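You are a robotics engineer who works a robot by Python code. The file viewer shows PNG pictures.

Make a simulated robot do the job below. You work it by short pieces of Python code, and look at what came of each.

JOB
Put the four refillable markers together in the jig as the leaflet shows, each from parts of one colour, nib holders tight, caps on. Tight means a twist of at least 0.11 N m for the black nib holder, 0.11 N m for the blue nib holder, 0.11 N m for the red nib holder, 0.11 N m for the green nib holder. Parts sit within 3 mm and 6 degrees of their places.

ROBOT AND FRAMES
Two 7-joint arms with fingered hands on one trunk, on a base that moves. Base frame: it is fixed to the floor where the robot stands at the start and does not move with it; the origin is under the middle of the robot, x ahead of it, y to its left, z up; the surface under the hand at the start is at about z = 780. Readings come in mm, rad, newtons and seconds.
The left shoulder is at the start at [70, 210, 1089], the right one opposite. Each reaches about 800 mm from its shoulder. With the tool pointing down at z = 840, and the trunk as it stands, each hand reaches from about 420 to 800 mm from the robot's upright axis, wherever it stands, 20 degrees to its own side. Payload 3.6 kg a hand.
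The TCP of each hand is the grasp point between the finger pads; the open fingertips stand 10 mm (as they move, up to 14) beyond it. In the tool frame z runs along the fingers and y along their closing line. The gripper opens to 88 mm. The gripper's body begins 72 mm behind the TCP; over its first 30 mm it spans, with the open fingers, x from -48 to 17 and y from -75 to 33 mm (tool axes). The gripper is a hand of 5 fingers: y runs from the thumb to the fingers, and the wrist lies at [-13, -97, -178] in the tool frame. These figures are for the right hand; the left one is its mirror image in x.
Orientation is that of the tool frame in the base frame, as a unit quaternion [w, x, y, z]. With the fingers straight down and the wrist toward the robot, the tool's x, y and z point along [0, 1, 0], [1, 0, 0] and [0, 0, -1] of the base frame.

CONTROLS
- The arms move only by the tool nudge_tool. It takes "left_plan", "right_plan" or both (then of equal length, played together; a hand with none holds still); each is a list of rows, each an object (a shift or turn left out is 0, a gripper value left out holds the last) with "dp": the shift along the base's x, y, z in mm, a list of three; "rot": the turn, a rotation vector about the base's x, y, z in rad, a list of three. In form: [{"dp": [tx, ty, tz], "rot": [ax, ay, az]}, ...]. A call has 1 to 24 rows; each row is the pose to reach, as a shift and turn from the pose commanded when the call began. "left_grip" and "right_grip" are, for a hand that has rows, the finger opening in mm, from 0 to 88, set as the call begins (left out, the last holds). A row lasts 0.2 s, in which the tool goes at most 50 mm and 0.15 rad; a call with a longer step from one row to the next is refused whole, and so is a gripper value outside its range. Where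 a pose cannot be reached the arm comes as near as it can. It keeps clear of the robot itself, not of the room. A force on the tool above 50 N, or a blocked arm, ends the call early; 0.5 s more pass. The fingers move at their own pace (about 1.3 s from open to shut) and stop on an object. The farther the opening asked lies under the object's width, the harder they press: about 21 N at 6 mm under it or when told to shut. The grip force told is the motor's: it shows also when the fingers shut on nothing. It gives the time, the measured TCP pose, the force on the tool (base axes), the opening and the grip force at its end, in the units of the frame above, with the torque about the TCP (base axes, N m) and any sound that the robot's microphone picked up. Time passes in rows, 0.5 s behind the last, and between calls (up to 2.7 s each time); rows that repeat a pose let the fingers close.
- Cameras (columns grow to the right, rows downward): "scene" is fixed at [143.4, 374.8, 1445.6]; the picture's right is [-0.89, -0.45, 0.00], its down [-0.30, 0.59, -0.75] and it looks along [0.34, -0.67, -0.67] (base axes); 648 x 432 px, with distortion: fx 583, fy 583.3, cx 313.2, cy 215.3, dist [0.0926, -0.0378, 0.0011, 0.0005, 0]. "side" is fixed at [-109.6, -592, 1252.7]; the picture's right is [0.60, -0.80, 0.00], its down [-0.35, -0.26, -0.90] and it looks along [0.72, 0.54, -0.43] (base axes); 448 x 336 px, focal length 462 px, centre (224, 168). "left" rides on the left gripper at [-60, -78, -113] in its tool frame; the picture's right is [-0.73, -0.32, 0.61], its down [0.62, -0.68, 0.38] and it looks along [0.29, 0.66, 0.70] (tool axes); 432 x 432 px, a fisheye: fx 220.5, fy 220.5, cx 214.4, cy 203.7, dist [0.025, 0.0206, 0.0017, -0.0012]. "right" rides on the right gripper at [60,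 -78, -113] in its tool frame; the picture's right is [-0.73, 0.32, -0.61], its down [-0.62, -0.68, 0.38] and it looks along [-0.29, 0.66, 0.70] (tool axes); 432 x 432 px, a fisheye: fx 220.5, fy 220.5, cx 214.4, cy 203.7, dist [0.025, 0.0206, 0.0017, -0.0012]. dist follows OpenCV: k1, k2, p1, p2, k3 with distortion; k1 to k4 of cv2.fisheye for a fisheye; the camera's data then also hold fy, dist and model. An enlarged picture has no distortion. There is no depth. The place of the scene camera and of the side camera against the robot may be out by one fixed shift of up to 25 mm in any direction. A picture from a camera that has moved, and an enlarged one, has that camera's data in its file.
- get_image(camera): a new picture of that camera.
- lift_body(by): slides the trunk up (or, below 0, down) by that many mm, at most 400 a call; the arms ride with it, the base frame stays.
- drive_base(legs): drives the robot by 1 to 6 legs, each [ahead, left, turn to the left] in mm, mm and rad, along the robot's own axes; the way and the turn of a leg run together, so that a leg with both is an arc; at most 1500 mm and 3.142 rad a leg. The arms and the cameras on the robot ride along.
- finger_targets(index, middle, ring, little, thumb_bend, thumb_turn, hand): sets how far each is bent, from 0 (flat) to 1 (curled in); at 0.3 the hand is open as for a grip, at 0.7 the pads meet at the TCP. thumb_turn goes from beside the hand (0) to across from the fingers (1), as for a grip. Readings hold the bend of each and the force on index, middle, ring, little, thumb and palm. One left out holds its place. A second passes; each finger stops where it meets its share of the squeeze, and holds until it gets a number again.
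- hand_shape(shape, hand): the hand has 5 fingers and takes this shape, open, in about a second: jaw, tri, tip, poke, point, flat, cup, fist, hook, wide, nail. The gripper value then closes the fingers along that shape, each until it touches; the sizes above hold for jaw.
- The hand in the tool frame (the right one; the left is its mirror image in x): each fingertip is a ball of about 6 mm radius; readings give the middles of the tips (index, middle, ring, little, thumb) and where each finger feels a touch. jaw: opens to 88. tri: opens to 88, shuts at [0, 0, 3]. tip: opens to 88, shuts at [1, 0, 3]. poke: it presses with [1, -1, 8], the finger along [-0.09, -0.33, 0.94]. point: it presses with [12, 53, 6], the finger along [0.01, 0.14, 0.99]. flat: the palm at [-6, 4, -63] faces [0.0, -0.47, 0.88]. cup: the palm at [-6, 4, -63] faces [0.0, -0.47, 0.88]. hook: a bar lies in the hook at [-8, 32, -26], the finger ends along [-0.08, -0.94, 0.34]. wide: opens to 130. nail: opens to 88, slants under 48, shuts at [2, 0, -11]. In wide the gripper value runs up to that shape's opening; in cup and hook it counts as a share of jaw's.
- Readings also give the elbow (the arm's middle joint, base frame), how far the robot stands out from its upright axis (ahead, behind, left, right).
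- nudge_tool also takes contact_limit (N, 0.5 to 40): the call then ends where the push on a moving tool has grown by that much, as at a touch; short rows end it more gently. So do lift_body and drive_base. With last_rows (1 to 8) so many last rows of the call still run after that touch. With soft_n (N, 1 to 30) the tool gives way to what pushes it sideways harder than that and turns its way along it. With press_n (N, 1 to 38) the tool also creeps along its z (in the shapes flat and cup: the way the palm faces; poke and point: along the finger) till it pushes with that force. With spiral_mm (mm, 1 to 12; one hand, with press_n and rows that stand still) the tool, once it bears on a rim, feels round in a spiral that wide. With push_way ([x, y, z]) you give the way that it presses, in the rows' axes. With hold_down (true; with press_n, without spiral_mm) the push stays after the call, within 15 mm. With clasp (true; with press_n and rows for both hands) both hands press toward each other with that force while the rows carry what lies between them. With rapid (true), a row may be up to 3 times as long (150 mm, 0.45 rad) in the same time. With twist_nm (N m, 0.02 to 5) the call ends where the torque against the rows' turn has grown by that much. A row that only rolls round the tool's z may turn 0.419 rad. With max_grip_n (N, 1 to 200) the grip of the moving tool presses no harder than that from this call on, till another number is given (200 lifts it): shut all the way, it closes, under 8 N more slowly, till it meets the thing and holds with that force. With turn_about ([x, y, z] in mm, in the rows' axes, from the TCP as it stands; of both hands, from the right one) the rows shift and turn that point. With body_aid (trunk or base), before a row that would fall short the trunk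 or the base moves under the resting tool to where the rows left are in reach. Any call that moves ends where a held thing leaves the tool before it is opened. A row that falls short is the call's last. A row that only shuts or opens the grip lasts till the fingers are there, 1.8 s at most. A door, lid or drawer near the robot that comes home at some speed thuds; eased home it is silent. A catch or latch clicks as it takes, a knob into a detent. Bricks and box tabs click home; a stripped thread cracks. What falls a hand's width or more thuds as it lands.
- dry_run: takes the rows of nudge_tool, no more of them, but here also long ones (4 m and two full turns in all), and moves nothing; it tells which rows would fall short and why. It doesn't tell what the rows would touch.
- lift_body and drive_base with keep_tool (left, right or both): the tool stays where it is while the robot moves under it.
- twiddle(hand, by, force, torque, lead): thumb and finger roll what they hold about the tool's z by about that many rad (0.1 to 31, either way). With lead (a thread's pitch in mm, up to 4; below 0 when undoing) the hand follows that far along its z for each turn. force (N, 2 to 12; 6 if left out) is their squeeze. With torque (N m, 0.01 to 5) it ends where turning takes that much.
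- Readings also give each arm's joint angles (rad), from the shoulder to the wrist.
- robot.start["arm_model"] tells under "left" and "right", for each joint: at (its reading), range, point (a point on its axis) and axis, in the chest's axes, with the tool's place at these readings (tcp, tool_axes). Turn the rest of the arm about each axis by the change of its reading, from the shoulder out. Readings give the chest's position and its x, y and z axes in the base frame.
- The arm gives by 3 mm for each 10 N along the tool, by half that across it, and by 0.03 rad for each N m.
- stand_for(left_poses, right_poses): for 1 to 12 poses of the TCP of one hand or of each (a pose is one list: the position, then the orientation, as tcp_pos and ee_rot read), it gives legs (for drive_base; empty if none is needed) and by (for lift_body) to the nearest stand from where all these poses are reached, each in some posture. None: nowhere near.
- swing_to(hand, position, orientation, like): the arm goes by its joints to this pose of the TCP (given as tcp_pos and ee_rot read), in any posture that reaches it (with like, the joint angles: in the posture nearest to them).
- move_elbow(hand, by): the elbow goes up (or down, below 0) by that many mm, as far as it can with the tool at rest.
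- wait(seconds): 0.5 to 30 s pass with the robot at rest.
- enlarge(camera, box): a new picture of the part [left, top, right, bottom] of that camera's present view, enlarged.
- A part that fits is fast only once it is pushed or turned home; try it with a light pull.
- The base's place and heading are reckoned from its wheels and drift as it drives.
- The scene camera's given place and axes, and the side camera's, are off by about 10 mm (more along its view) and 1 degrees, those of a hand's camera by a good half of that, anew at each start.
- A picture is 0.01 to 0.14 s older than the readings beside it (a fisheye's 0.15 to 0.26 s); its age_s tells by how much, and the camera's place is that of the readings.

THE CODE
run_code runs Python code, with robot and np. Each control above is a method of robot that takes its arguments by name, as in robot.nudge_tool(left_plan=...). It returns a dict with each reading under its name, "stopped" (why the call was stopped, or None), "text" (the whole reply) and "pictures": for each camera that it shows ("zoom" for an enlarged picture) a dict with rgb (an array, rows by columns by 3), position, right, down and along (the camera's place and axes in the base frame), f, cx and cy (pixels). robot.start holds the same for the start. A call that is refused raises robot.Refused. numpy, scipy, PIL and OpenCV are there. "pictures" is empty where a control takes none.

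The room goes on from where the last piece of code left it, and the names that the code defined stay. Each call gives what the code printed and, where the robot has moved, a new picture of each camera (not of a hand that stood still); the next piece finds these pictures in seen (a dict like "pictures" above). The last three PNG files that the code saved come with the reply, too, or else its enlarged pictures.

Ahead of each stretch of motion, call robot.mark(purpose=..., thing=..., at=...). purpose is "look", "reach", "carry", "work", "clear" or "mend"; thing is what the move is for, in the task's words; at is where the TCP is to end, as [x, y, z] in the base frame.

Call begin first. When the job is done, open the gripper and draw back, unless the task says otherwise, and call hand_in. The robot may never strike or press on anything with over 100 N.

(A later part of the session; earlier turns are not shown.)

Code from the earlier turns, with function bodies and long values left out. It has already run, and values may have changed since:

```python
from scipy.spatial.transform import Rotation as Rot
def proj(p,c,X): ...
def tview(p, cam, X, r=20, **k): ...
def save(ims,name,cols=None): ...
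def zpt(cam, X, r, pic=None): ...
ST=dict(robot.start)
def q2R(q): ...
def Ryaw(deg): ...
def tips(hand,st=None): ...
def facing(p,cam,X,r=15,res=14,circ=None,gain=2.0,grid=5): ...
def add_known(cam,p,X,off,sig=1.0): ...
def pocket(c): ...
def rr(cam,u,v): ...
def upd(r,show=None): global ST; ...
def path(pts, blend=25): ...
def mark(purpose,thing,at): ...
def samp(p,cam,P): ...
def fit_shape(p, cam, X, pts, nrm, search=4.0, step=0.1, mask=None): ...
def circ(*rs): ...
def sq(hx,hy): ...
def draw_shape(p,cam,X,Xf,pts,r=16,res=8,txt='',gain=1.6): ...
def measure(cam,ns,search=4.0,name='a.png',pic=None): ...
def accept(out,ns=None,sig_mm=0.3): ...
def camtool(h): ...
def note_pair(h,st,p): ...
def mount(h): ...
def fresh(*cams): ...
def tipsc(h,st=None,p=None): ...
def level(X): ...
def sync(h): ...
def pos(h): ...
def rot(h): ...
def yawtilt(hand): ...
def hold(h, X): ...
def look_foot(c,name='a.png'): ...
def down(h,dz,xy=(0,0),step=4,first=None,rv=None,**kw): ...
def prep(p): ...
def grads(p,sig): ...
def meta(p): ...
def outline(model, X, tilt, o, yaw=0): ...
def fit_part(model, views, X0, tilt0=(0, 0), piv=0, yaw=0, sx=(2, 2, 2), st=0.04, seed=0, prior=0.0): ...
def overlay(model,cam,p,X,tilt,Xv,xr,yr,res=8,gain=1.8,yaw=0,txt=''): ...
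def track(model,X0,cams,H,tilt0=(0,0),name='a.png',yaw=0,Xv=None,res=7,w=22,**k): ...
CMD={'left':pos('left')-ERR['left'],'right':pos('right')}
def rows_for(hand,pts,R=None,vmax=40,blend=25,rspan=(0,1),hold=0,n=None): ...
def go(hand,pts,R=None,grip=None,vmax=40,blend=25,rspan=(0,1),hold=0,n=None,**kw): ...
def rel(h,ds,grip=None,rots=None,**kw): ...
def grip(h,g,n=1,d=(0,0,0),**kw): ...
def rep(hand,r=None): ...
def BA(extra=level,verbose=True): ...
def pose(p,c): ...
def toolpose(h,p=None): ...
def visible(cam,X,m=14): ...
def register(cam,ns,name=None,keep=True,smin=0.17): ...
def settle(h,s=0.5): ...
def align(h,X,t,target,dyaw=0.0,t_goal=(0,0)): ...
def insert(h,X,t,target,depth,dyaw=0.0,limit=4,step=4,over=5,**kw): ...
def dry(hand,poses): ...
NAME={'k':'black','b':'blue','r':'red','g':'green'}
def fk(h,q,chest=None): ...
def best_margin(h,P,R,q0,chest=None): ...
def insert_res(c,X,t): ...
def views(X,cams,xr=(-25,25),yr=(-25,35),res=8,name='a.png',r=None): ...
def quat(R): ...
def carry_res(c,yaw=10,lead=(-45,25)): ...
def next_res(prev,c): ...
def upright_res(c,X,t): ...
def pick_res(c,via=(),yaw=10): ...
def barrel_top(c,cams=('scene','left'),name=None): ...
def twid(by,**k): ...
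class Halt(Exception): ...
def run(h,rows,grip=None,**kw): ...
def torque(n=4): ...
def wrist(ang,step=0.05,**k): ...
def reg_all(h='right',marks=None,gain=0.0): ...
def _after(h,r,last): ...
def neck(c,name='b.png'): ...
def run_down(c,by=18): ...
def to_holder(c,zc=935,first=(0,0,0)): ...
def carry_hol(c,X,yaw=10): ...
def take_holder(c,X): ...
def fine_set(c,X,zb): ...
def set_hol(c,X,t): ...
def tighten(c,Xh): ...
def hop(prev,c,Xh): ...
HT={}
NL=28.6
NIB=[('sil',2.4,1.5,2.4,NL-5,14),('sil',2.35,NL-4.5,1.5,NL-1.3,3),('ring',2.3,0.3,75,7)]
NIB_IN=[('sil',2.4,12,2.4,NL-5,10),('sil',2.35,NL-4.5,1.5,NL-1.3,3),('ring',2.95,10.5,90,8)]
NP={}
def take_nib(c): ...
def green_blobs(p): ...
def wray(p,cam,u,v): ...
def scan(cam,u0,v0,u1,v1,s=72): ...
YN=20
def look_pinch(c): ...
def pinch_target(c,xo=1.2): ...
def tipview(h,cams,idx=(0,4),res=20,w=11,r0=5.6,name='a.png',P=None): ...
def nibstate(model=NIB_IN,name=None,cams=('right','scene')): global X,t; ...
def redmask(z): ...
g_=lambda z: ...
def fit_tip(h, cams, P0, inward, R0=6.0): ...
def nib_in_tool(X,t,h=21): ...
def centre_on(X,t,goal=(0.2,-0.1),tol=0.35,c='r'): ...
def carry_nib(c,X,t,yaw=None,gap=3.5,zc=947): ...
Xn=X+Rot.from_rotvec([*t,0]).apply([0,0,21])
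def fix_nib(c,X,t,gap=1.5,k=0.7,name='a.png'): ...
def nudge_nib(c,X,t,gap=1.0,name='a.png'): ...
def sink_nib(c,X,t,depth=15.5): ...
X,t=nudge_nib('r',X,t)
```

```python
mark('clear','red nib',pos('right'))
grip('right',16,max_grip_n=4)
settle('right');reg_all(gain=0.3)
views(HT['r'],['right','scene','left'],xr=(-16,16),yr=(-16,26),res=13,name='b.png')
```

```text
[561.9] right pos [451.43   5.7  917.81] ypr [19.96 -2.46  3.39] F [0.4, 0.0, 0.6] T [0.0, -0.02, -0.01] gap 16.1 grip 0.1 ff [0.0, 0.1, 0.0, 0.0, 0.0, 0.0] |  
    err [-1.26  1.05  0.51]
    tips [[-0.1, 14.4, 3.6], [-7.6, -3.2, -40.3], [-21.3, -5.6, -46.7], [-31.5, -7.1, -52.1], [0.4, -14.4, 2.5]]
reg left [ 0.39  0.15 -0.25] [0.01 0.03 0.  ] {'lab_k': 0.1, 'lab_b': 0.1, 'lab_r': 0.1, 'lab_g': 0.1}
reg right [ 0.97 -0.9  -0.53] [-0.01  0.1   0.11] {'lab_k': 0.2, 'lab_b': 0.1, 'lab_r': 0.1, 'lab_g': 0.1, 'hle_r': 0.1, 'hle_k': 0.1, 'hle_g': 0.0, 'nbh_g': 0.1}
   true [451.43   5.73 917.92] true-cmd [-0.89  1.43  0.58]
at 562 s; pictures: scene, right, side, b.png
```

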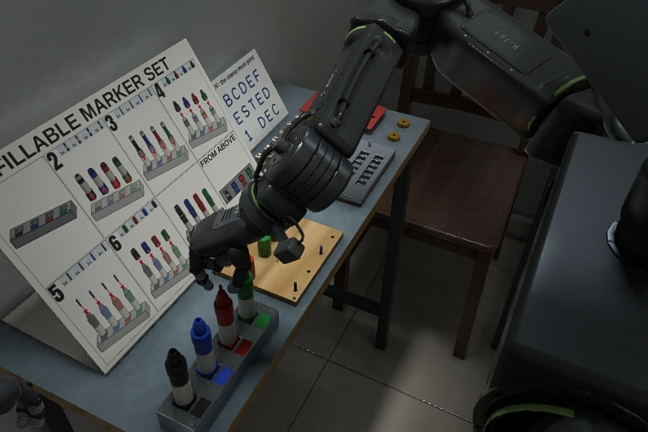

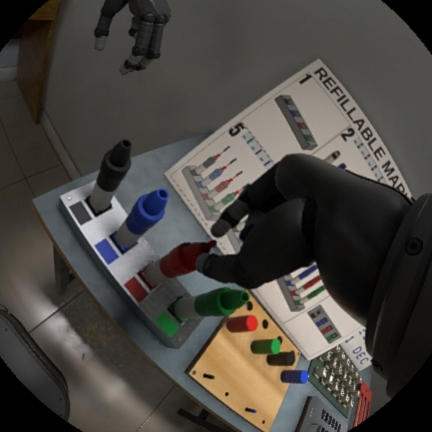

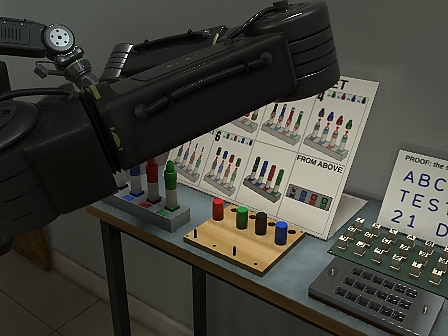

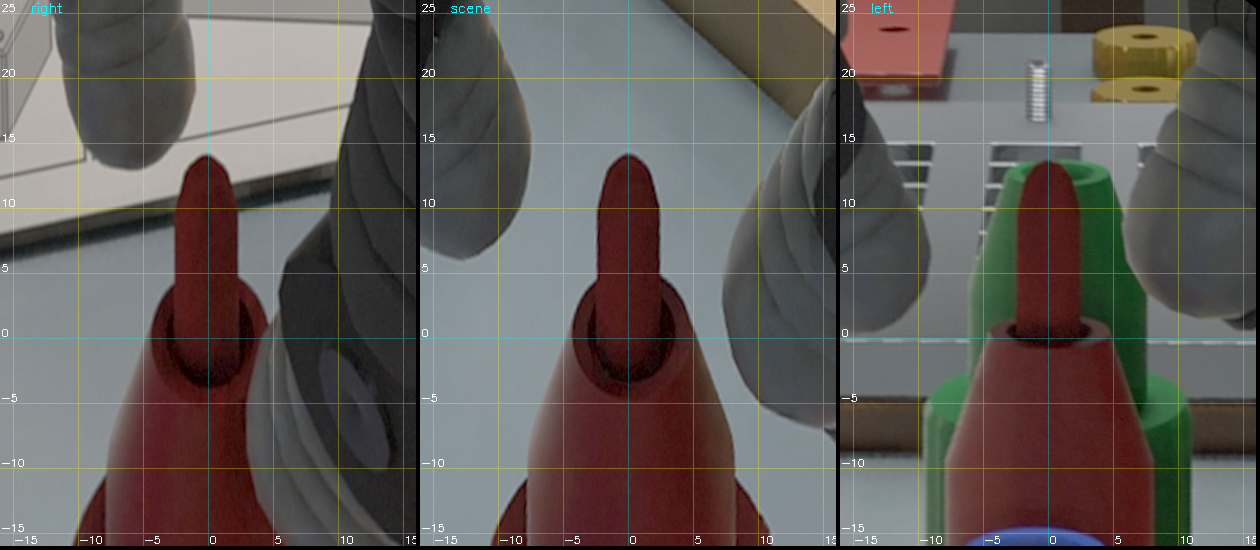

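```python
def reach_nib(c):
    T=np.r_[NP[c][:2],806.8]-Ryaw(YN).apply([0.2,-0.1,0]);p0=CMD['right']
    mark('reach',NAME[c]+' nib',T)
    go('right',[[p0[0],p0[1],950],[432,-85,950],[T[0],T[1],850],T+[0,0,4]],Ryaw(YN),blend=[14,40,30],rspan=(0.1,0.7),vmax=42)
    settle('right');reg_all()
    X,t=track(NIB_IN,NP[c]-[0,0,21.3],['right','scene'],NL,piv=18,sx=(.5,.5,.3),st=0.02,name='b.png',w=18,res=12)
    print('nib in tool',nib_in_tool(X,t),ST['right_fingertips']);return X,t
def centre_on(X,t,goal=(0.2,-0.5),tol=0.3,k=0.5):
    for i in range(3):
        q=nib_in_tool(X,t);d=rot('right').apply([q[0]-goal[0],q[1]-goal[1],0]);d[2]=806.8-pos('right')[2]
        if abs(q[0]-goal[0])<tol and abs(q[1]-goal[1])<0.8 and abs(d[2])<1.1: return X,t,True
        if i==0: d=d+k*(pos('right')-CMD['right'])
        rel('right',[d*0.6,d] if i==0 else [d]);settle('right');reg_all(gain=0.3)
        X,t=track(NIB_IN,X,['right','scene'],NL,tilt0=t,piv=18,sx=(.4,.4,.3),st=0.02,name=None);print('nib in tool',nib_in_tool(X,t))
    q=nib_in_tool(X,t)
    return X,t,abs(q[0]-goal[0])<tol+0.1 and abs(q[1]-goal[1])<0.9
X,t=reach_nib('b')
```

```text
[565.4] right pos [ 417.57 -210.8   811.07] ypr [20.04 -0.12  0.1 ] F [-0.4, 0.8, -0.2] T [-0.01, 0.02, 0.01] gap 15.2 grip 0.0 ff [0.0, 0.0, 0.0, 0.0, 0.0, 0.0] |  
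    err [-2.07  0.57  0.19]
reg left [ 0.28  0.31 -0.28] [ 0.02  0.02 -0.01] {'lab_k': 0.2, 'lab_b': 0.1, 'lab_r': 0.1, 'lab_g': 0.2}
reg right [-0.37 -0.58 -0.4 ] [ 0.04 -0.03  0.07] {'lab_r': 0.0, 'lab_g': 0.1, 'hle_r': 0.0, 'nbh_g': 0.2}
   true [ 417.43 -209.79  811.43] true-cmd [-2.38  1.33  0.63]
base [ 419.5  -211.44  782.44] top [ 419.9  -211.09  811.03] tilt deg [-0.7  0.8] score 0.70
nib in tool [-2.14  1.73  7.99] [[-0.1, 14.4, 3.6], [-7.6, -3.2, -40.3], [-21.3, -5.6, -46.7], [-31.5, -7.1, -52.1], [0.4, -14.4, 2.5]]
at 566 s; pictures: scene, right, side, b.png
```

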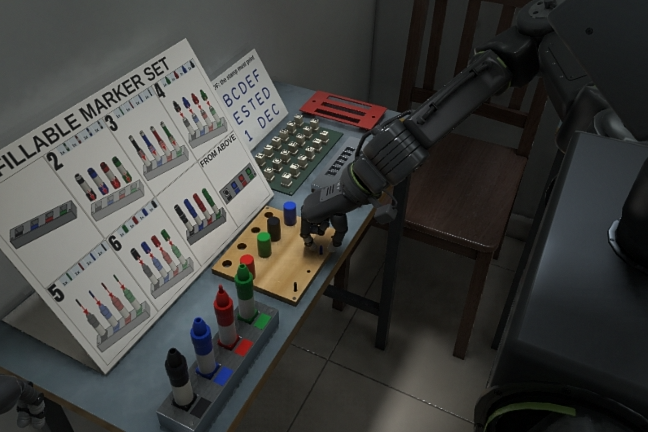

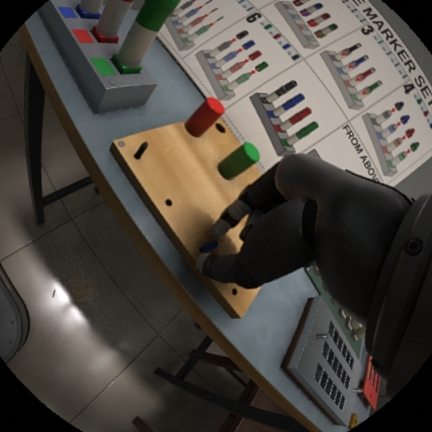

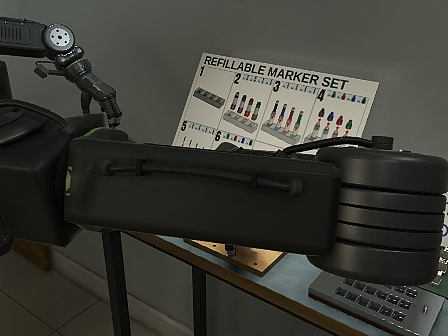

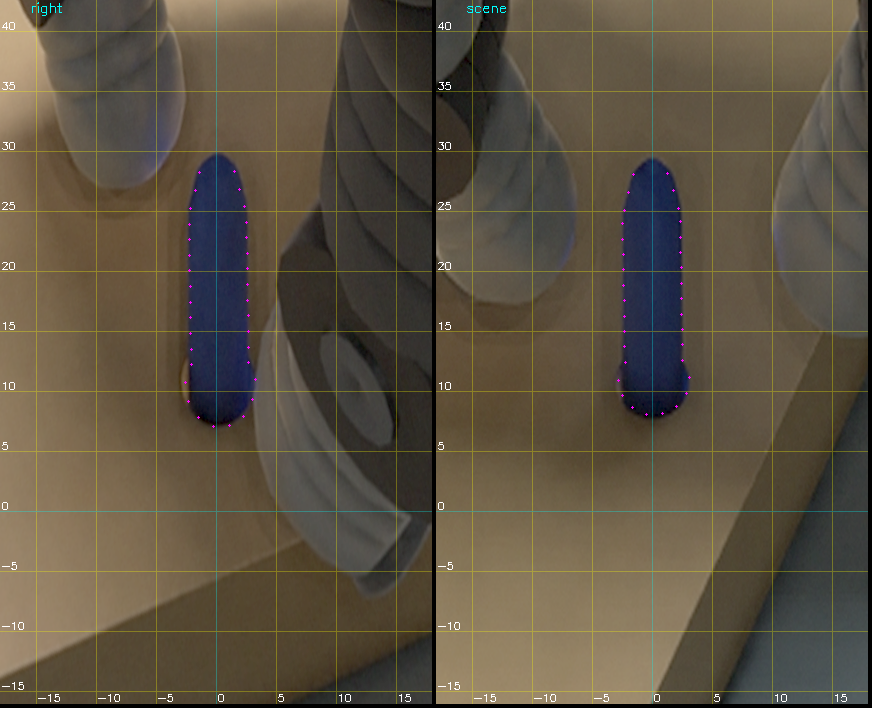

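```python
X,t,ok=centre_on(X,t)
if ok:
    r=grip('right',0,max_grip_n=1.5);print(ST['right_touch'])
    settle('right');nibstate(name='a.png')
```

```text
[566.7] right pos [ 422.74 -211.11  806.95] ypr [20.13 -0.15  0.22] F [0.4, -0.3, 0.1] T [0.04, 0.01, 0.02] gap 15.2 grip 0.0 ff [0.0, 0.0, 0.1, 0.0, 0.1, 0.0] |  
    err [0.01 1.13 0.39]
reg left [ 0.29  0.29 -0.27] [ 0.02  0.02 -0.01] {'lab_k': 0.2, 'lab_b': 0.1, 'lab_r': 0.0, 'lab_g': 0.2}
reg right [-0.48  0.45 -1.19] [-0.03  0.01  0.03] {'lab_r': 0.1, 'lab_g': 0.1, 'hle_r': 0.1, 'nbh_g': 0.2}
   true [ 421.3  -211.09  807.19] true-cmd [-0.21  0.8   0.7 ]
base [ 419.42 -211.23  782.6 ] top [ 419.81 -210.9   811.2 ] tilt deg [-0.66  0.77] score 0.70
nib in tool [ 0.63 -1.47  3.59]
[567.7] right pos [ 419.36 -212.27  806.35] ypr [20.08 -0.17  0.08] F [-0.2, -0.1, 0.1] T [0.01, 0.02, 0.03] gap 15.2 grip 0.1 ff [0.0, 0.0, 0.0, 0.0, 0.0, 0.0] |  
    err [-1.1  -0.46 -0.58]
reg left [ 0.3   0.28 -0.28] [ 0.02  0.02 -0.01] {'lab_k': 0.2, 'lab_b': 0.1, 'lab_r': 0.0, 'lab_g': 0.2}
reg right [-0.02 -1.15 -0.15] [ 0.03 -0.01  0.11] {'lab_r': 0.0, 'lab_g': 0.2, 'hle_r': 0.0, 'nbh_g': 0.2}
   true [ 419.6  -211.17  806.82] true-cmd [-0.78  0.41  0.51]
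base [ 419.57 -211.55  782.34] top [ 419.93 -211.15  810.94] tilt deg [-0.79  0.71] score 0.68
nib in tool [-0.17  0.17  3.48]
[568.8] right pos [ 421.56 -211.41  805.77] ypr [20.23 -0.23  0.04] F [1.2, -0.1, -0.1] T [0.05, -0.02, 0.01] gap 15.2 grip 0.0 ff [0.0, 0.0, 0.0, 0.0, 0.1, 0.0] |  
    err [ 0.02 -0.44 -0.76]
reg left [ 0.28  0.28 -0.27] [ 0.02  0.02 -0.01] {'lab_k': 0.1, 'lab_b': 0.1, 'lab_r': 0.0, 'lab_g': 0.2}
reg right [ 0.19  0.23 -0.66] [-0.05 -0.02  0.22] {'lab_r': 0.1, 'lab_g': 0.2, 'hle_r': 0.1, 'nbh_g': 0.2}
   true [ 421.04 -211.87  806.15] true-cmd [ 0.13 -0.3  -0.29]
base [ 419.43 -211.27  782.56] top [ 419.81 -210.93  811.16] tilt deg [-0.69  0.76] score 0.69
nib in tool [ 1.25 -0.97  2.59]
at 569 s; pictures: scene, right, side, 2313_zoom.png, 2314_zoom.png, 2315_zoom.png
```

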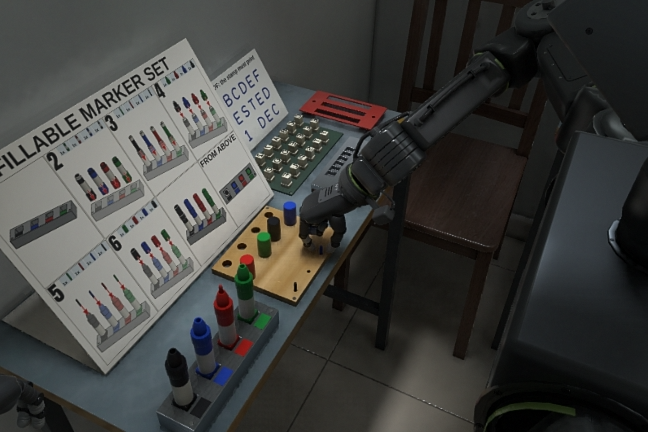

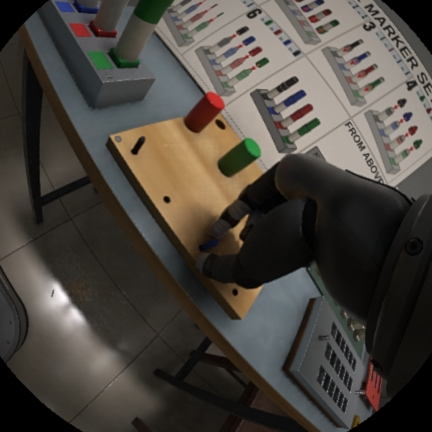

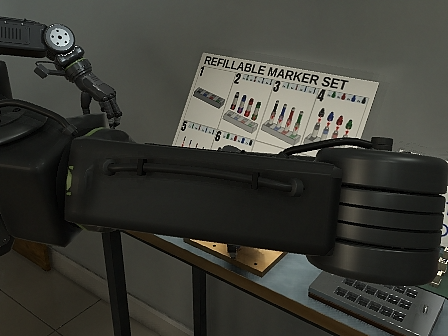

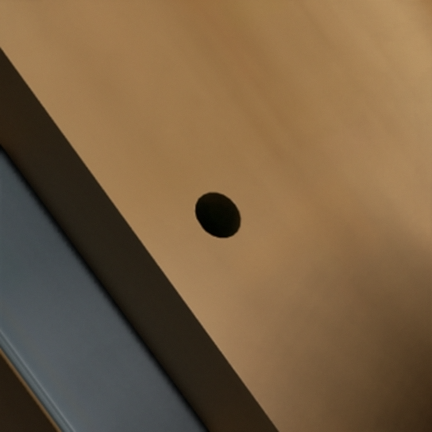

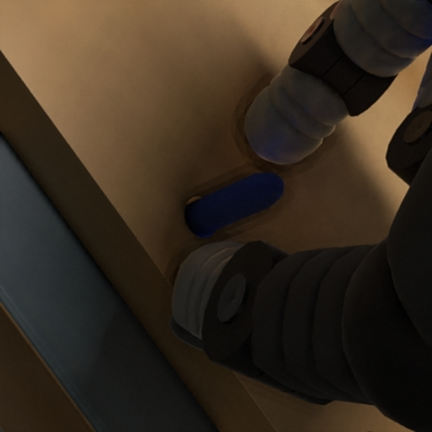

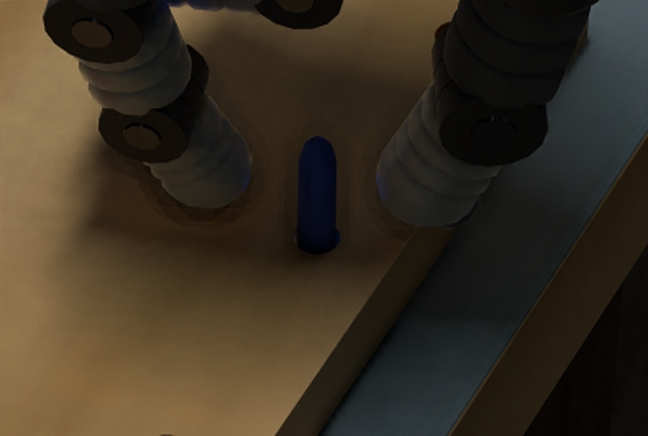

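```python
def trim(X,t,goal=(0.2,-0.4),g=0.55):
    q=nib_in_tool(X,t);d=rot('right').apply([q[0]-goal[0],q[1]-goal[1],0]);d[2]=0
    rel('right',[d*g]);settle('right');reg_all(gain=0.3)
    X,t=track(NIB_IN,X,['right','scene'],NL,tilt0=t,piv=18,sx=(.4,.4,.3),st=0.02,name=None);q=nib_in_tool(X,t);print('nib in tool',q)
    return X,t,abs(q[0]-goal[0])<0.42 and abs(q[1]-goal[1])<1.0
X,t,ok=trim(X,t)
if ok:
    r=grip('right',0,max_grip_n=1.5);print(ST['right_touch'])
    settle('right');nibstate(name='a.png')
```

```text
[569.7] right pos [ 421.66 -211.98  806.09] ypr [20.2  -0.25  0.03] F [0.9, 0.4, -1.1] T [0.0, -0.03, 0.0] gap 15.2 grip 0.0 ff [0.0, 0.0, 0.0, 0.0, 0.1, 0.0] |  
    err [ 1.02 -1.32 -0.16]
reg left [ 0.29  0.27 -0.27] [ 0.02  0.02 -0.01] {'lab_k': 0.2, 'lab_b': 0.1, 'lab_r': 0.0, 'lab_g': 0.2}
reg right [ 0.59 -0.04 -1.02] [-0.01  0.01  0.19] {'lab_r': 0.0, 'lab_g': 0.2, 'hle_r': 0.1, 'nbh_g': 0.1}
   true [ 421.08 -212.47  806.6 ] true-cmd [ 0.62 -1.25  0.24]
base [ 419.47 -211.33  782.51] top [ 419.85 -211.02  811.1 ] tilt deg [-0.61  0.76] score 0.70
nib in tool [ 1.74 -0.79  3.1 ]
at 570 s; pictures: scene, side, 2334_zoom.png, 2335_zoom.png, 2336_zoom.png
```

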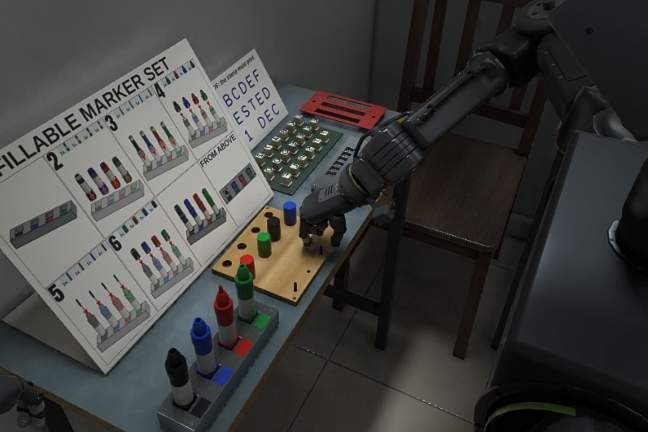

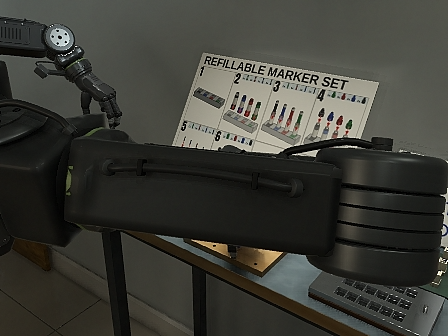

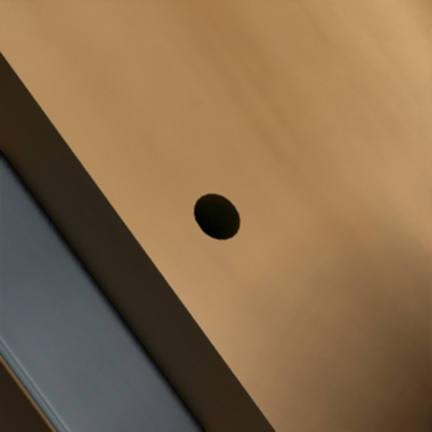

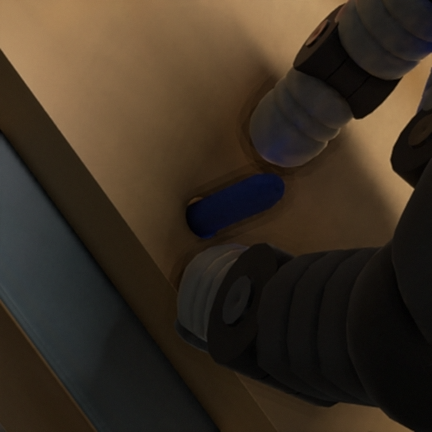

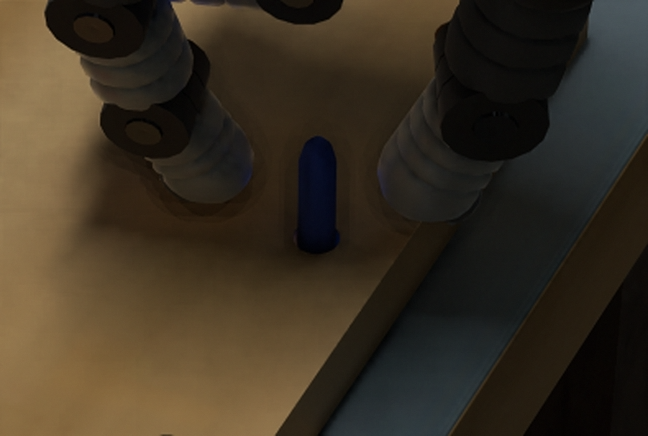

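```python
def trim(X,t,goal=(0.2,-0.4),g=0.9):
    q=nib_in_tool(X,t);d=rot('right').apply([q[0]-goal[0],(q[1]-goal[1])*0.7,0]);d[2]=0
    rel('right',[d*g]);settle('right');reg_all(gain=0.3)
    X,t=track(NIB_IN,X,['right','scene'],NL,tilt0=t,piv=18,sx=(.4,.4,.3),st=0.02,name=None);q=nib_in_tool(X,t);print('nib in tool',q)
    return X,t,abs(q[0]-goal[0])<0.5 and abs(q[1]-goal[1])<1.1
X,t,ok=trim(X,t)
if ok:
    r=grip('right',0,max_grip_n=1.5);print(ST['right_touch'])
    settle('right');nibstate(name='a.png')
```

```text
[570.8] right pos [ 420.46 -210.88  807.62] ypr [20.14 -0.11  0.14] F [-0.2, 1.1, 0.2] T [-0.01, -0.02, 0.03] gap 15.2 grip 0.1 ff [0.0, 0.0, 0.1, 0.0, 0.0, 0.0] |  
    err [ 0.4  -1.2   0.58]
reg left [ 0.3   0.27 -0.28] [ 0.02  0.02 -0.01] {'lab_k': 0.2, 'lab_b': 0.1, 'lab_r': 0.0, 'lab_g': 0.2}
reg right [0.01 0.35 0.13] [-0.05  0.02  0.08] {'lab_r': 0.0, 'lab_g': 0.1, 'hle_r': 0.0, 'nbh_g': 0.3}
   true [ 420.25 -211.14  807.25] true-cmd [ 0.32 -0.76  0.82]
base [ 419.51 -211.42  782.46] top [ 419.89 -211.08  811.06] tilt deg [-0.68  0.78] score 0.68
nib in tool [ 0.12 -0.46  3.8 ]
[572.4] right pos [ 420.46 -210.77  807.6 ] ypr [20.16 -0.11  0.14] F [-0.2, 0.3, 0.3] T [-0.03, -0.01, 0.0] gap 0.0 grip 1.9 ff [1.7, 0.0, 0.0, 0.1, 1.5, 0.1] |  
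    err [ 0.3  -0.82  0.32]
    tips [[1.2, 5.7, 4.1], [-6.7, -3.3, -41.0], [-21.1, -6.5, -48.0], [-30.1, -7.1, -53.3], [-0.2, -9.0, 3.3]]
[[0.7, 0.9, 3.6], None, None, None, [-0.3, -4.5, 2.6]]
reg left [ 0.35  0.22 -0.3 ] [ 0.01  0.02 -0.01] {'lab_k': 0.1, 'lab_b': 0.1, 'lab_r': 0.0, 'lab_g': 0.2}
reg right [-0.02  0.27  0.1 ] [-0.06  0.04  0.08] {'lab_r': 0.1, 'lab_g': 0.1, 'hle_r': 0.1, 'nbh_g': 0.2}
   true [ 420.25 -211.13  807.31] true-cmd [ 0.22 -0.52  0.63]
base [ 419.27 -210.73  782.21] top [ 418.95 -212.24  810.77] tilt deg [ 3.03 -0.65] score 0.44
  nib@21 in tool [-0.26 -1.4   4.12] tips [1.2, 5.7, 4.1] [-0.2, -9.0, 3.3] touch [[0.7, 1.0, 3.9], None, None, None, [0.5, -4.4, 3.3]] ff [1.8, 0.1, 0.0, 0.0, 1.4, 0.0]
at 573 s; pictures: scene, right, side, a.png
```

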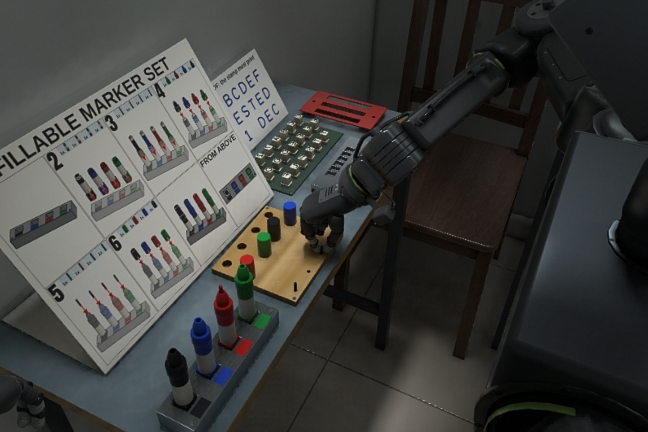

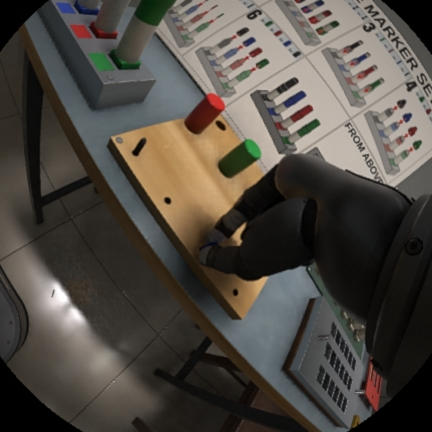

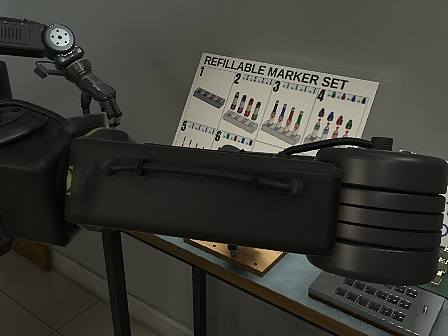

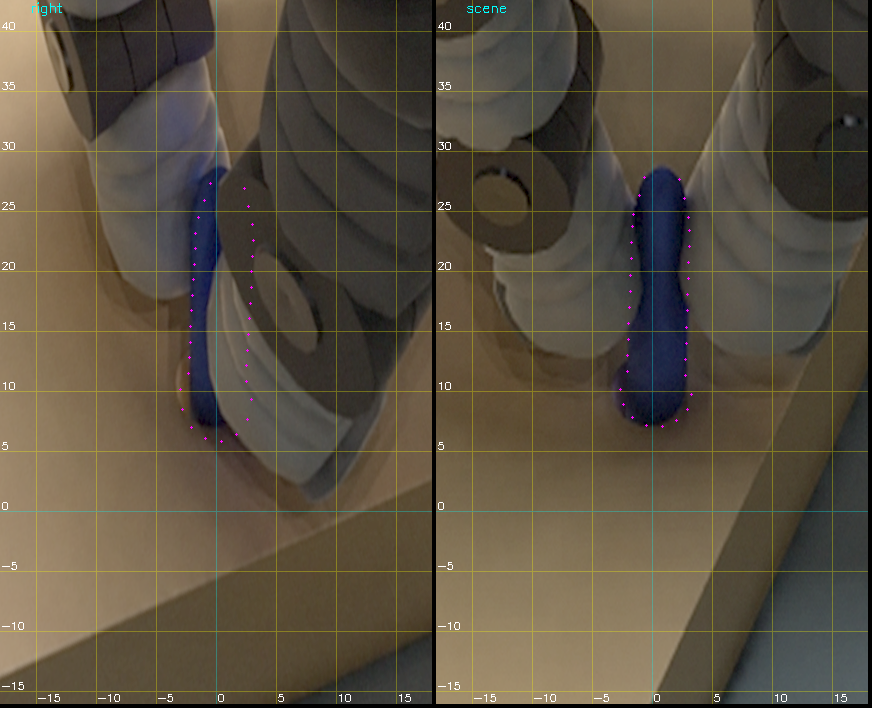

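```python
def carry_nib(c,gap=3.5,zc=958,q21=(0.3,-1.9),lean=3.3):
    # the nib hangs with a known lean about the tool's x
    Rr_=rot('right');tv=np.radians(lean)*Rr_.apply([1,0,0]);t=tv[:2]
    q=nib_in_tool(X,globals()['t']);P21=pos('right')+Rr_.apply([q[0],q21[1],q[2]]);X0=P21-Rot.from_rotvec([*t,0]).apply([0,0,21])
    tgt=HT[c]+[0,0,gap];rv,d=align('right',X0,t,tgt);Rt=Rot.from_rotvec(rv)*Rr_;T=pos('right')+d;Tc=T+[1.0,-1.0,0.8]
    p0=CMD['right'];mark('carry',NAME[c]+' nib',T-[0,0,gap+15])
    go('right',[[p0[0],p0[1],zc],[Tc[0],Tc[1],zc],Tc],Rt,blend=[75,16],rspan=(0.2,0.85),vmax=44)
    settle('right');reg_all();rep('right');print(ST['right_fingertips'],ST['right_touch'])
    F=tgt+pos('right')-T
    X1,t1=track(NIB,F,['right','scene','left'],NL,piv=21,sx=(.6,.6,.6),st=0.05,name=None)
    X1,t1=track(NIB,X1,['right','scene','left'],NL,tilt0=t1,piv=15,sx=(.3,.3,.4),st=0.02,w=16,res=13,Xv=HT[c]);print('off',X1-HT[c],'nib@21',nib_in_tool(X1,t1))
    return X1,t1
X,t=carry_nib('b')
```

```text
[577.2] right pos [453.    54.84 937.96] ypr [20.3  -3.22  1.09] F [0.0, 0.5, 0.7] T [-0.02, 0.0, 0.02] gap 0.2 grip 1.4 ff [1.7, 0.0, 0.0, 0.0, 1.7, 0.0] |  
    err [ 0.59  0.51 -0.8 ]
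reg left [ 1.47  0.35 -0.35] [0.02 0.12 0.05] {'lab_k': 0.2, 'lab_b': 0.1, 'lab_r': 0.1, 'lab_g': 0.0}
reg right [-0.73 -0.19 -0.64] [-0.02 -0.01  0.02] {'lab_k': 0.1, 'lab_b': 0.1, 'lab_r': 0.1, 'lab_g': 0.1, 'hle_r': 0.0, 'hle_k': 0.1, 'hle_g': 0.1, 'nbh_g': 0.1}
   true [452.05  55.32 938.06] true-cmd [ 0.19  0.86 -0.37]
[577.7] right pos [452.05  55.32 938.06] ypr [20.28 -3.19  1.09] F [0.2, 0.1, -0.1] T [-0.04, -0.04, 0.03] gap 0.2 grip 1.1 ff [1.7, 0.0, 0.1, 0.2, 1.7, 0.0] |  
[[1.2, 5.7, 4.1], [-6.4, -2.5, -42.2], [-20.0, -5.7, -48.1], [-30.1, -7.3, -54.9], [0.2, -8.8, 2.3]] [[1.5, 0.8, 4.3], None, None, None, [0.4, -2.9, 3.3]]
base [450.23  54.34 912.45] top [450.67  55.45 941.03] tilt deg [-2.23  0.89] score 0.53
base [450.26  54.31 912.44] top [450.59  55.34 941.02] tilt deg [-2.06  0.67] score 0.53
off [ 0.86 -0.34  3.53] nib@21 [ 0.31 -1.81  4.54]
at 578 s; pictures: scene, right, side, a.png
```

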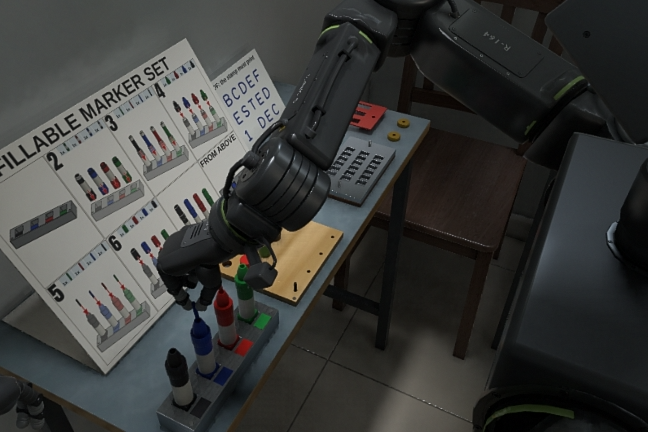

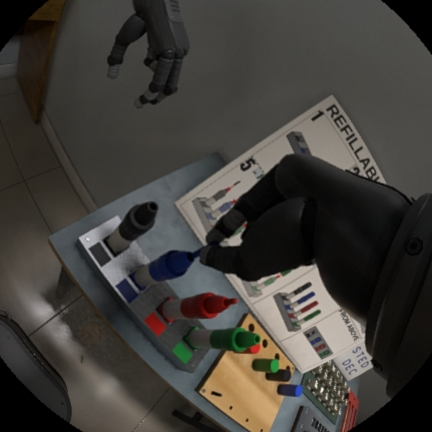

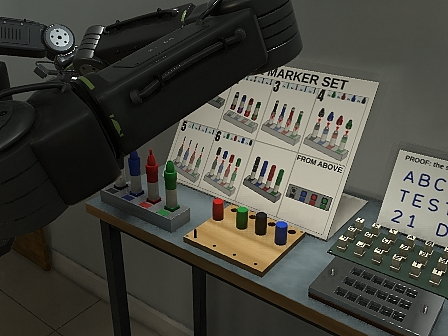

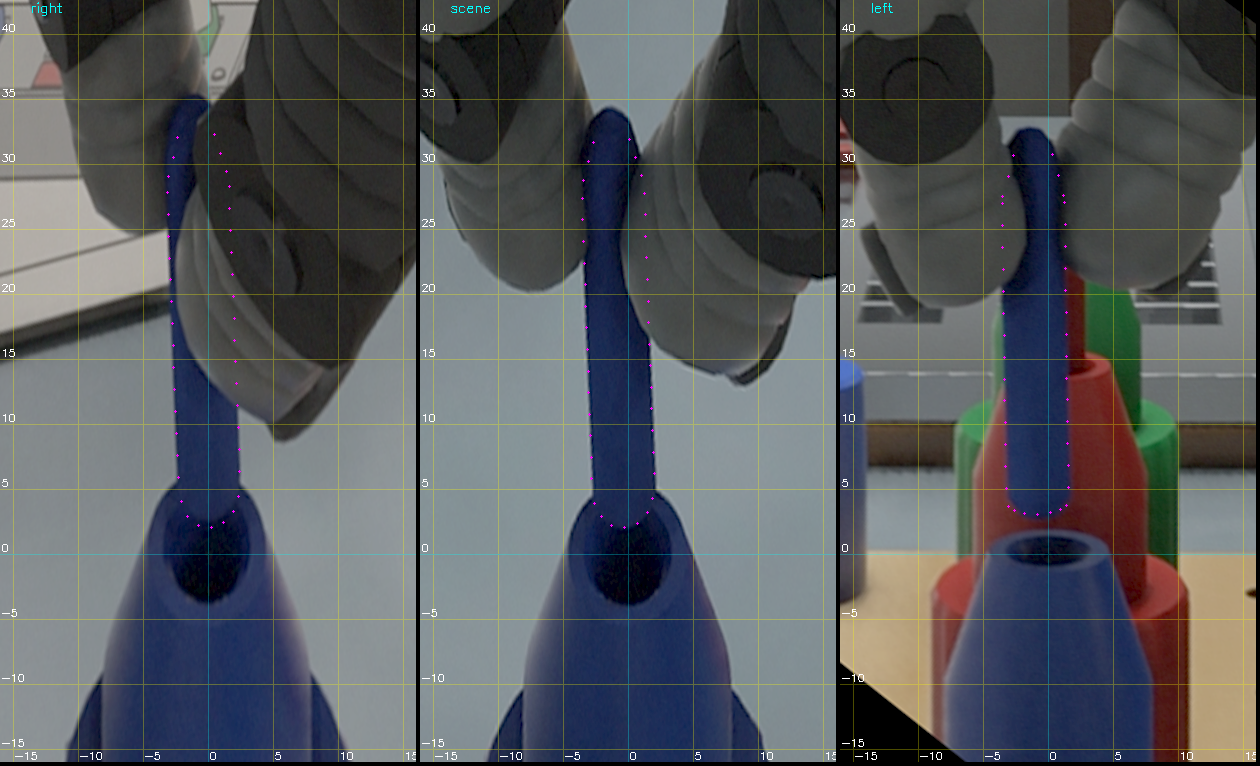

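```python
X,t=fix_nib('b',X,t,gap=1.3,k=0.3)
if np.linalg.norm((X-HT['b'])[:2])<0.75: sink_nib('b',X,t,depth=15.5)
```

```text
[578.4] right pos [451.22  53.79 934.87] ypr [20.38 -3.8   2.92] F [-0.1, -0.4, 0.6] T [0.01, 0.02, 0.02] gap 0.2 grip 1.8 ff [1.6, 0.0, 0.0, 0.0, 1.7, 0.0] |  
    err [ 0.51 -0.14 -1.49]
reg left [ 1.49  0.34 -0.32] [0.01 0.12 0.05] {'lab_k': 0.2, 'lab_b': 0.0, 'lab_r': 0.1, 'lab_g': 0.0}
reg right [-0.17 -0.53 -0.62] [-0.03  0.03  0.07] {'lab_k': 0.2, 'lab_b': 0.1, 'lab_r': 0.0, 'lab_g': 0.1, 'hle_r': 0.1, 'hle_k': 0.0, 'hle_g': 0.1, 'nbh_g': 0.1}
   true [450.86  54.25 935.42] true-cmd [ 0.11  0.11 -0.7 ]
base [449.08  54.08 910.71] top [449.25  54.19 939.31] tilt deg [-0.22  0.33] score 0.53
off [-0.31 -0.57  1.8 ] nib@21 [ 0.4  -1.88  3.59] [[0.9, 1.2, 3.1], None, None, None, [0.7, -2.8, 2.7]] [1.7, 0.0, 0.0, 0.1, 1.8, 0.0]
[580.8] right pos [448.97  54.78 919.08] ypr [20.44 -3.76  2.97] F [0.0, -0.4, -0.4] T [0.02, 0.0, -0.01] gap 0.2 grip 1.1 ff [1.7, 0.0, 0.0, 0.1, 1.8, 0.1] |  
    err [-1.79  0.    0.27]
reg left [ 1.49  0.29 -0.35] [0.02 0.12 0.05] {'lab_k': 0.2, 'lab_b': 0.0, 'lab_r': 0.1, 'lab_g': 0.0}
reg right [0.23 0.01 0.59] [-0.01  0.07  0.12] {'lab_k': 0.0, 'lab_b': 0.0, 'lab_r': 0.1, 'lab_g': 0.0, 'hle_k': 0.0, 'hle_g': 0.2, 'nbh_g': 0.2}
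   true [449.46  54.42 918.69] true-cmd [-1.51 -0.12 -0.14]
[581.3] right pos [449.46  54.42 918.69] ypr [20.32 -3.8   3.02] F [0.7, 1.2, -0.1] T [0.01, 0.02, 0.02] gap 0.2 grip 1.6 ff [1.7, 0.1, 0.0, 0.0, 1.7, 0.0] |  
[[0.9, 1.3, 3.7], None, None, None, [0.1, -3.6, 2.9]]
at 581 s; pictures: scene, right, side, a.png, b.png
```

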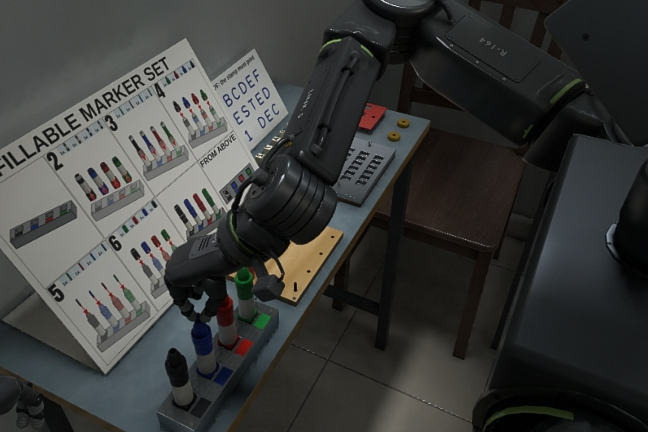

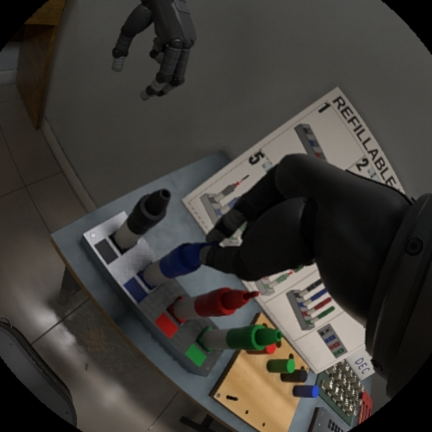

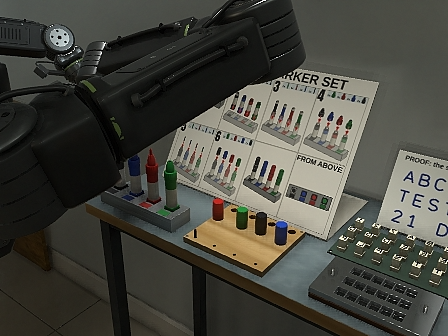

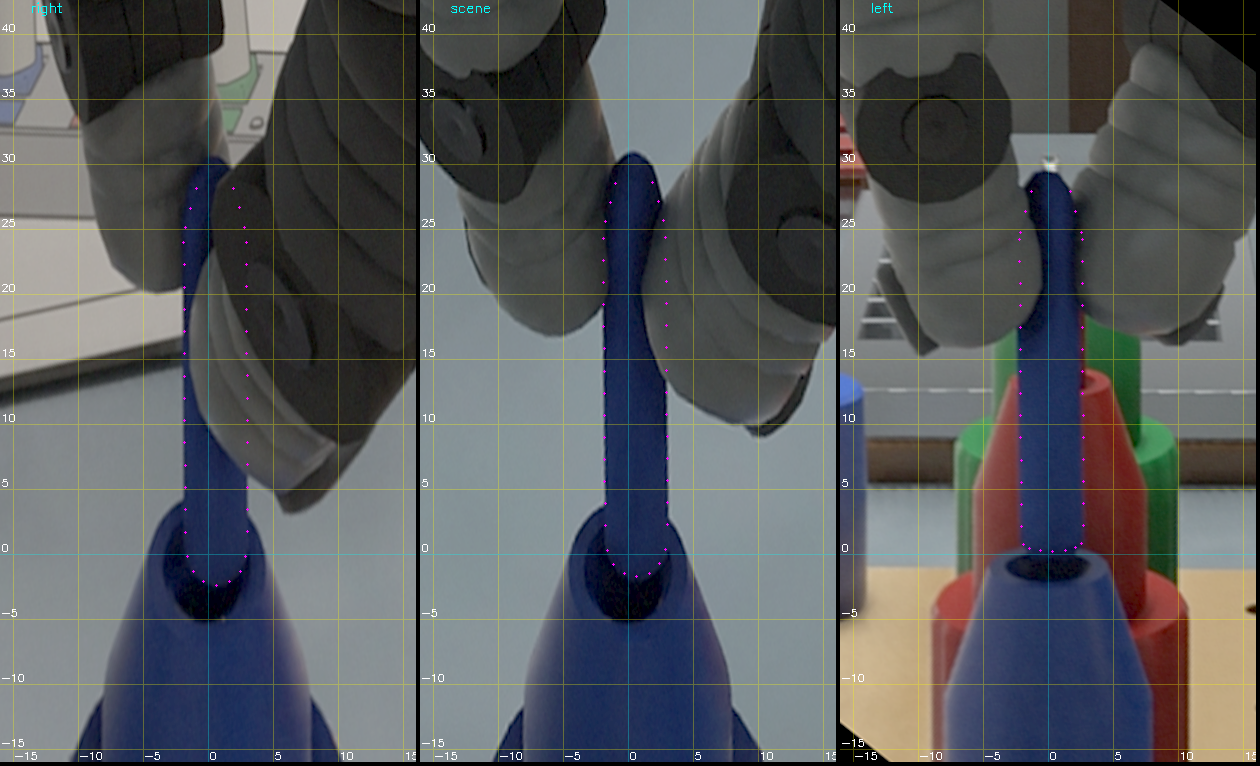

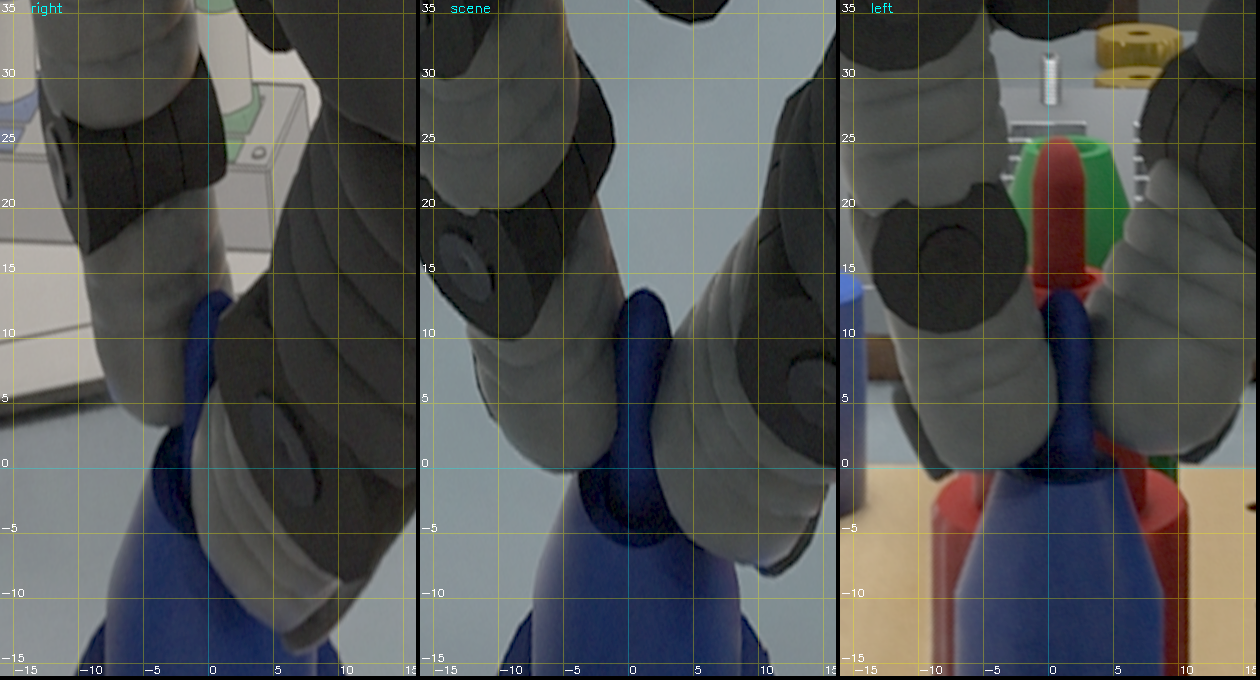

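```python
mark('clear','blue nib',pos('right'))
grip('right',16,max_grip_n=4)
def reach_nib(c):
    T=np.r_[NP[c][:2],806.8]-Ryaw(YN).apply([0.2,-0.4,0]);p0=CMD['right']
    mark('reach',NAME[c]+' nib',T)
    T=T+[0.8,-0.4,0]
    go('right',[[p0[0],p0[1],952],[T[0],T[1]+25,952],[T[0],T[1],860],T+[0,0,3]],Ryaw(YN),blend=[14,35,30],rspan=(0.1,0.7),vmax=42)
    settle('right');reg_all()
    X,t=track(NIB_IN,NP[c]-[0,0,21.3],['right','scene'],NL,piv=18,sx=(.5,.5,.3),st=0.02,name='b.png',w=18,res=12)
    print('nib in tool',nib_in_tool(X,t),ST['right_fingertips']);return X,t
X,t=reach_nib('k')
views(HT['b'],['right','scene','left'],xr=(-16,16),yr=(-16,26),res=10,name='a.png')
```

```text
[582.6] right pos [449.47  54.42 918.69] ypr [20.32 -3.8   3.02] F [0.4, 0.2, -0.4] T [0.02, -0.01, 0.02] gap 17.5 grip 0.1 ff [0.1, 0.0, 0.1, 0.0, 0.0, 0.0] |  
    err [-1.59 -0.22 -0.03]
    tips [[0.1, 14.0, 3.3], [-6.6, -3.2, -39.5], [-19.9, -6.7, -47.7], [-30.1, -7.0, -53.3], [-0.2, -14.8, 2.9]]
[585.7] right pos [ 419.41 -124.79  809.91] ypr [19.94  0.12  0.15] F [-1.2, 0.5, -0.3] T [-0.02, 0.01, 0.0] gap 16.7 grip 0.0 ff [0.0, 0.0, 0.0, 0.1, 0.0, 0.0] |  
    err [-1.35  0.15 -0.09]
reg left [ 0.8   1.02 -0.17] [-0.05  0.04  0.02] {'lab_k': 0.2, 'lab_b': 0.1, 'lab_r': 0.0, 'lab_g': 0.2}
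reg right [ 0.35  0.46 -0.55] [-0.03  0.04  0.06] {'lab_k': 0.1, 'lab_b': 0.1, 'lab_r': 0.1, 'lab_g': 0.1, 'hle_b': 0.1, 'nbh_g': 0.2}
   true [ 418.91 -125.4   810.35] true-cmd [-1.94 -0.01  0.55]
base [ 419.54 -124.65  782.37] top [ 419.8  -125.35  810.96] tilt deg [1.4  0.52] score 0.77
nib in tool [-0.08  0.85  6.99] [[0.1, 14.0, 3.3], [-6.6, -3.2, -39.5], [-19.9, -6.7, -47.7], [-30.5, -6.8, -51.5], [-0.2, -14.8, 2.9]]
Traceback (most recent call last):
  File "code115", line 12, in <module>
    views(HT['b'],['right','scene','left'],xr=(-16,16),yr=(-16,26),res=10,name='a.png')
    ~~~~~^^^^^^^^^^^^^^^^^^^^^^^^^^^^^^^^^^^^^^^^^^^^^^^^^^^^^^^^^^^^^^^^^^^^^^^^^^^^^^
  File "code44", line 14, in views
    im=vview(zpt(c,X+[0,0,(yr[0]+yr[1])/2],r),c,X,xr,yr,res=res,gain=1.8);cv2.putText(im,c,(30,12),0,0.45,(0,255,255),1);ims.append(im)
             ~~~^^^^^^^^^^^^^^^^^^^^^^^^^^^^^
  File "code9", line 44, in zpt
    return zoom(cam,[int(np.floor(b[0])),int(np.floor(b[1])),int(np.ceil(b[2])),int(np.ceil(b[3]))])
  File "code1", line 9, in zoom
    r = robot.enlarge(camera=cam, box=box)
Refused: -16 is not a number from 0 to 432
at 586 s; pictures: scene, right, side, b.png
```

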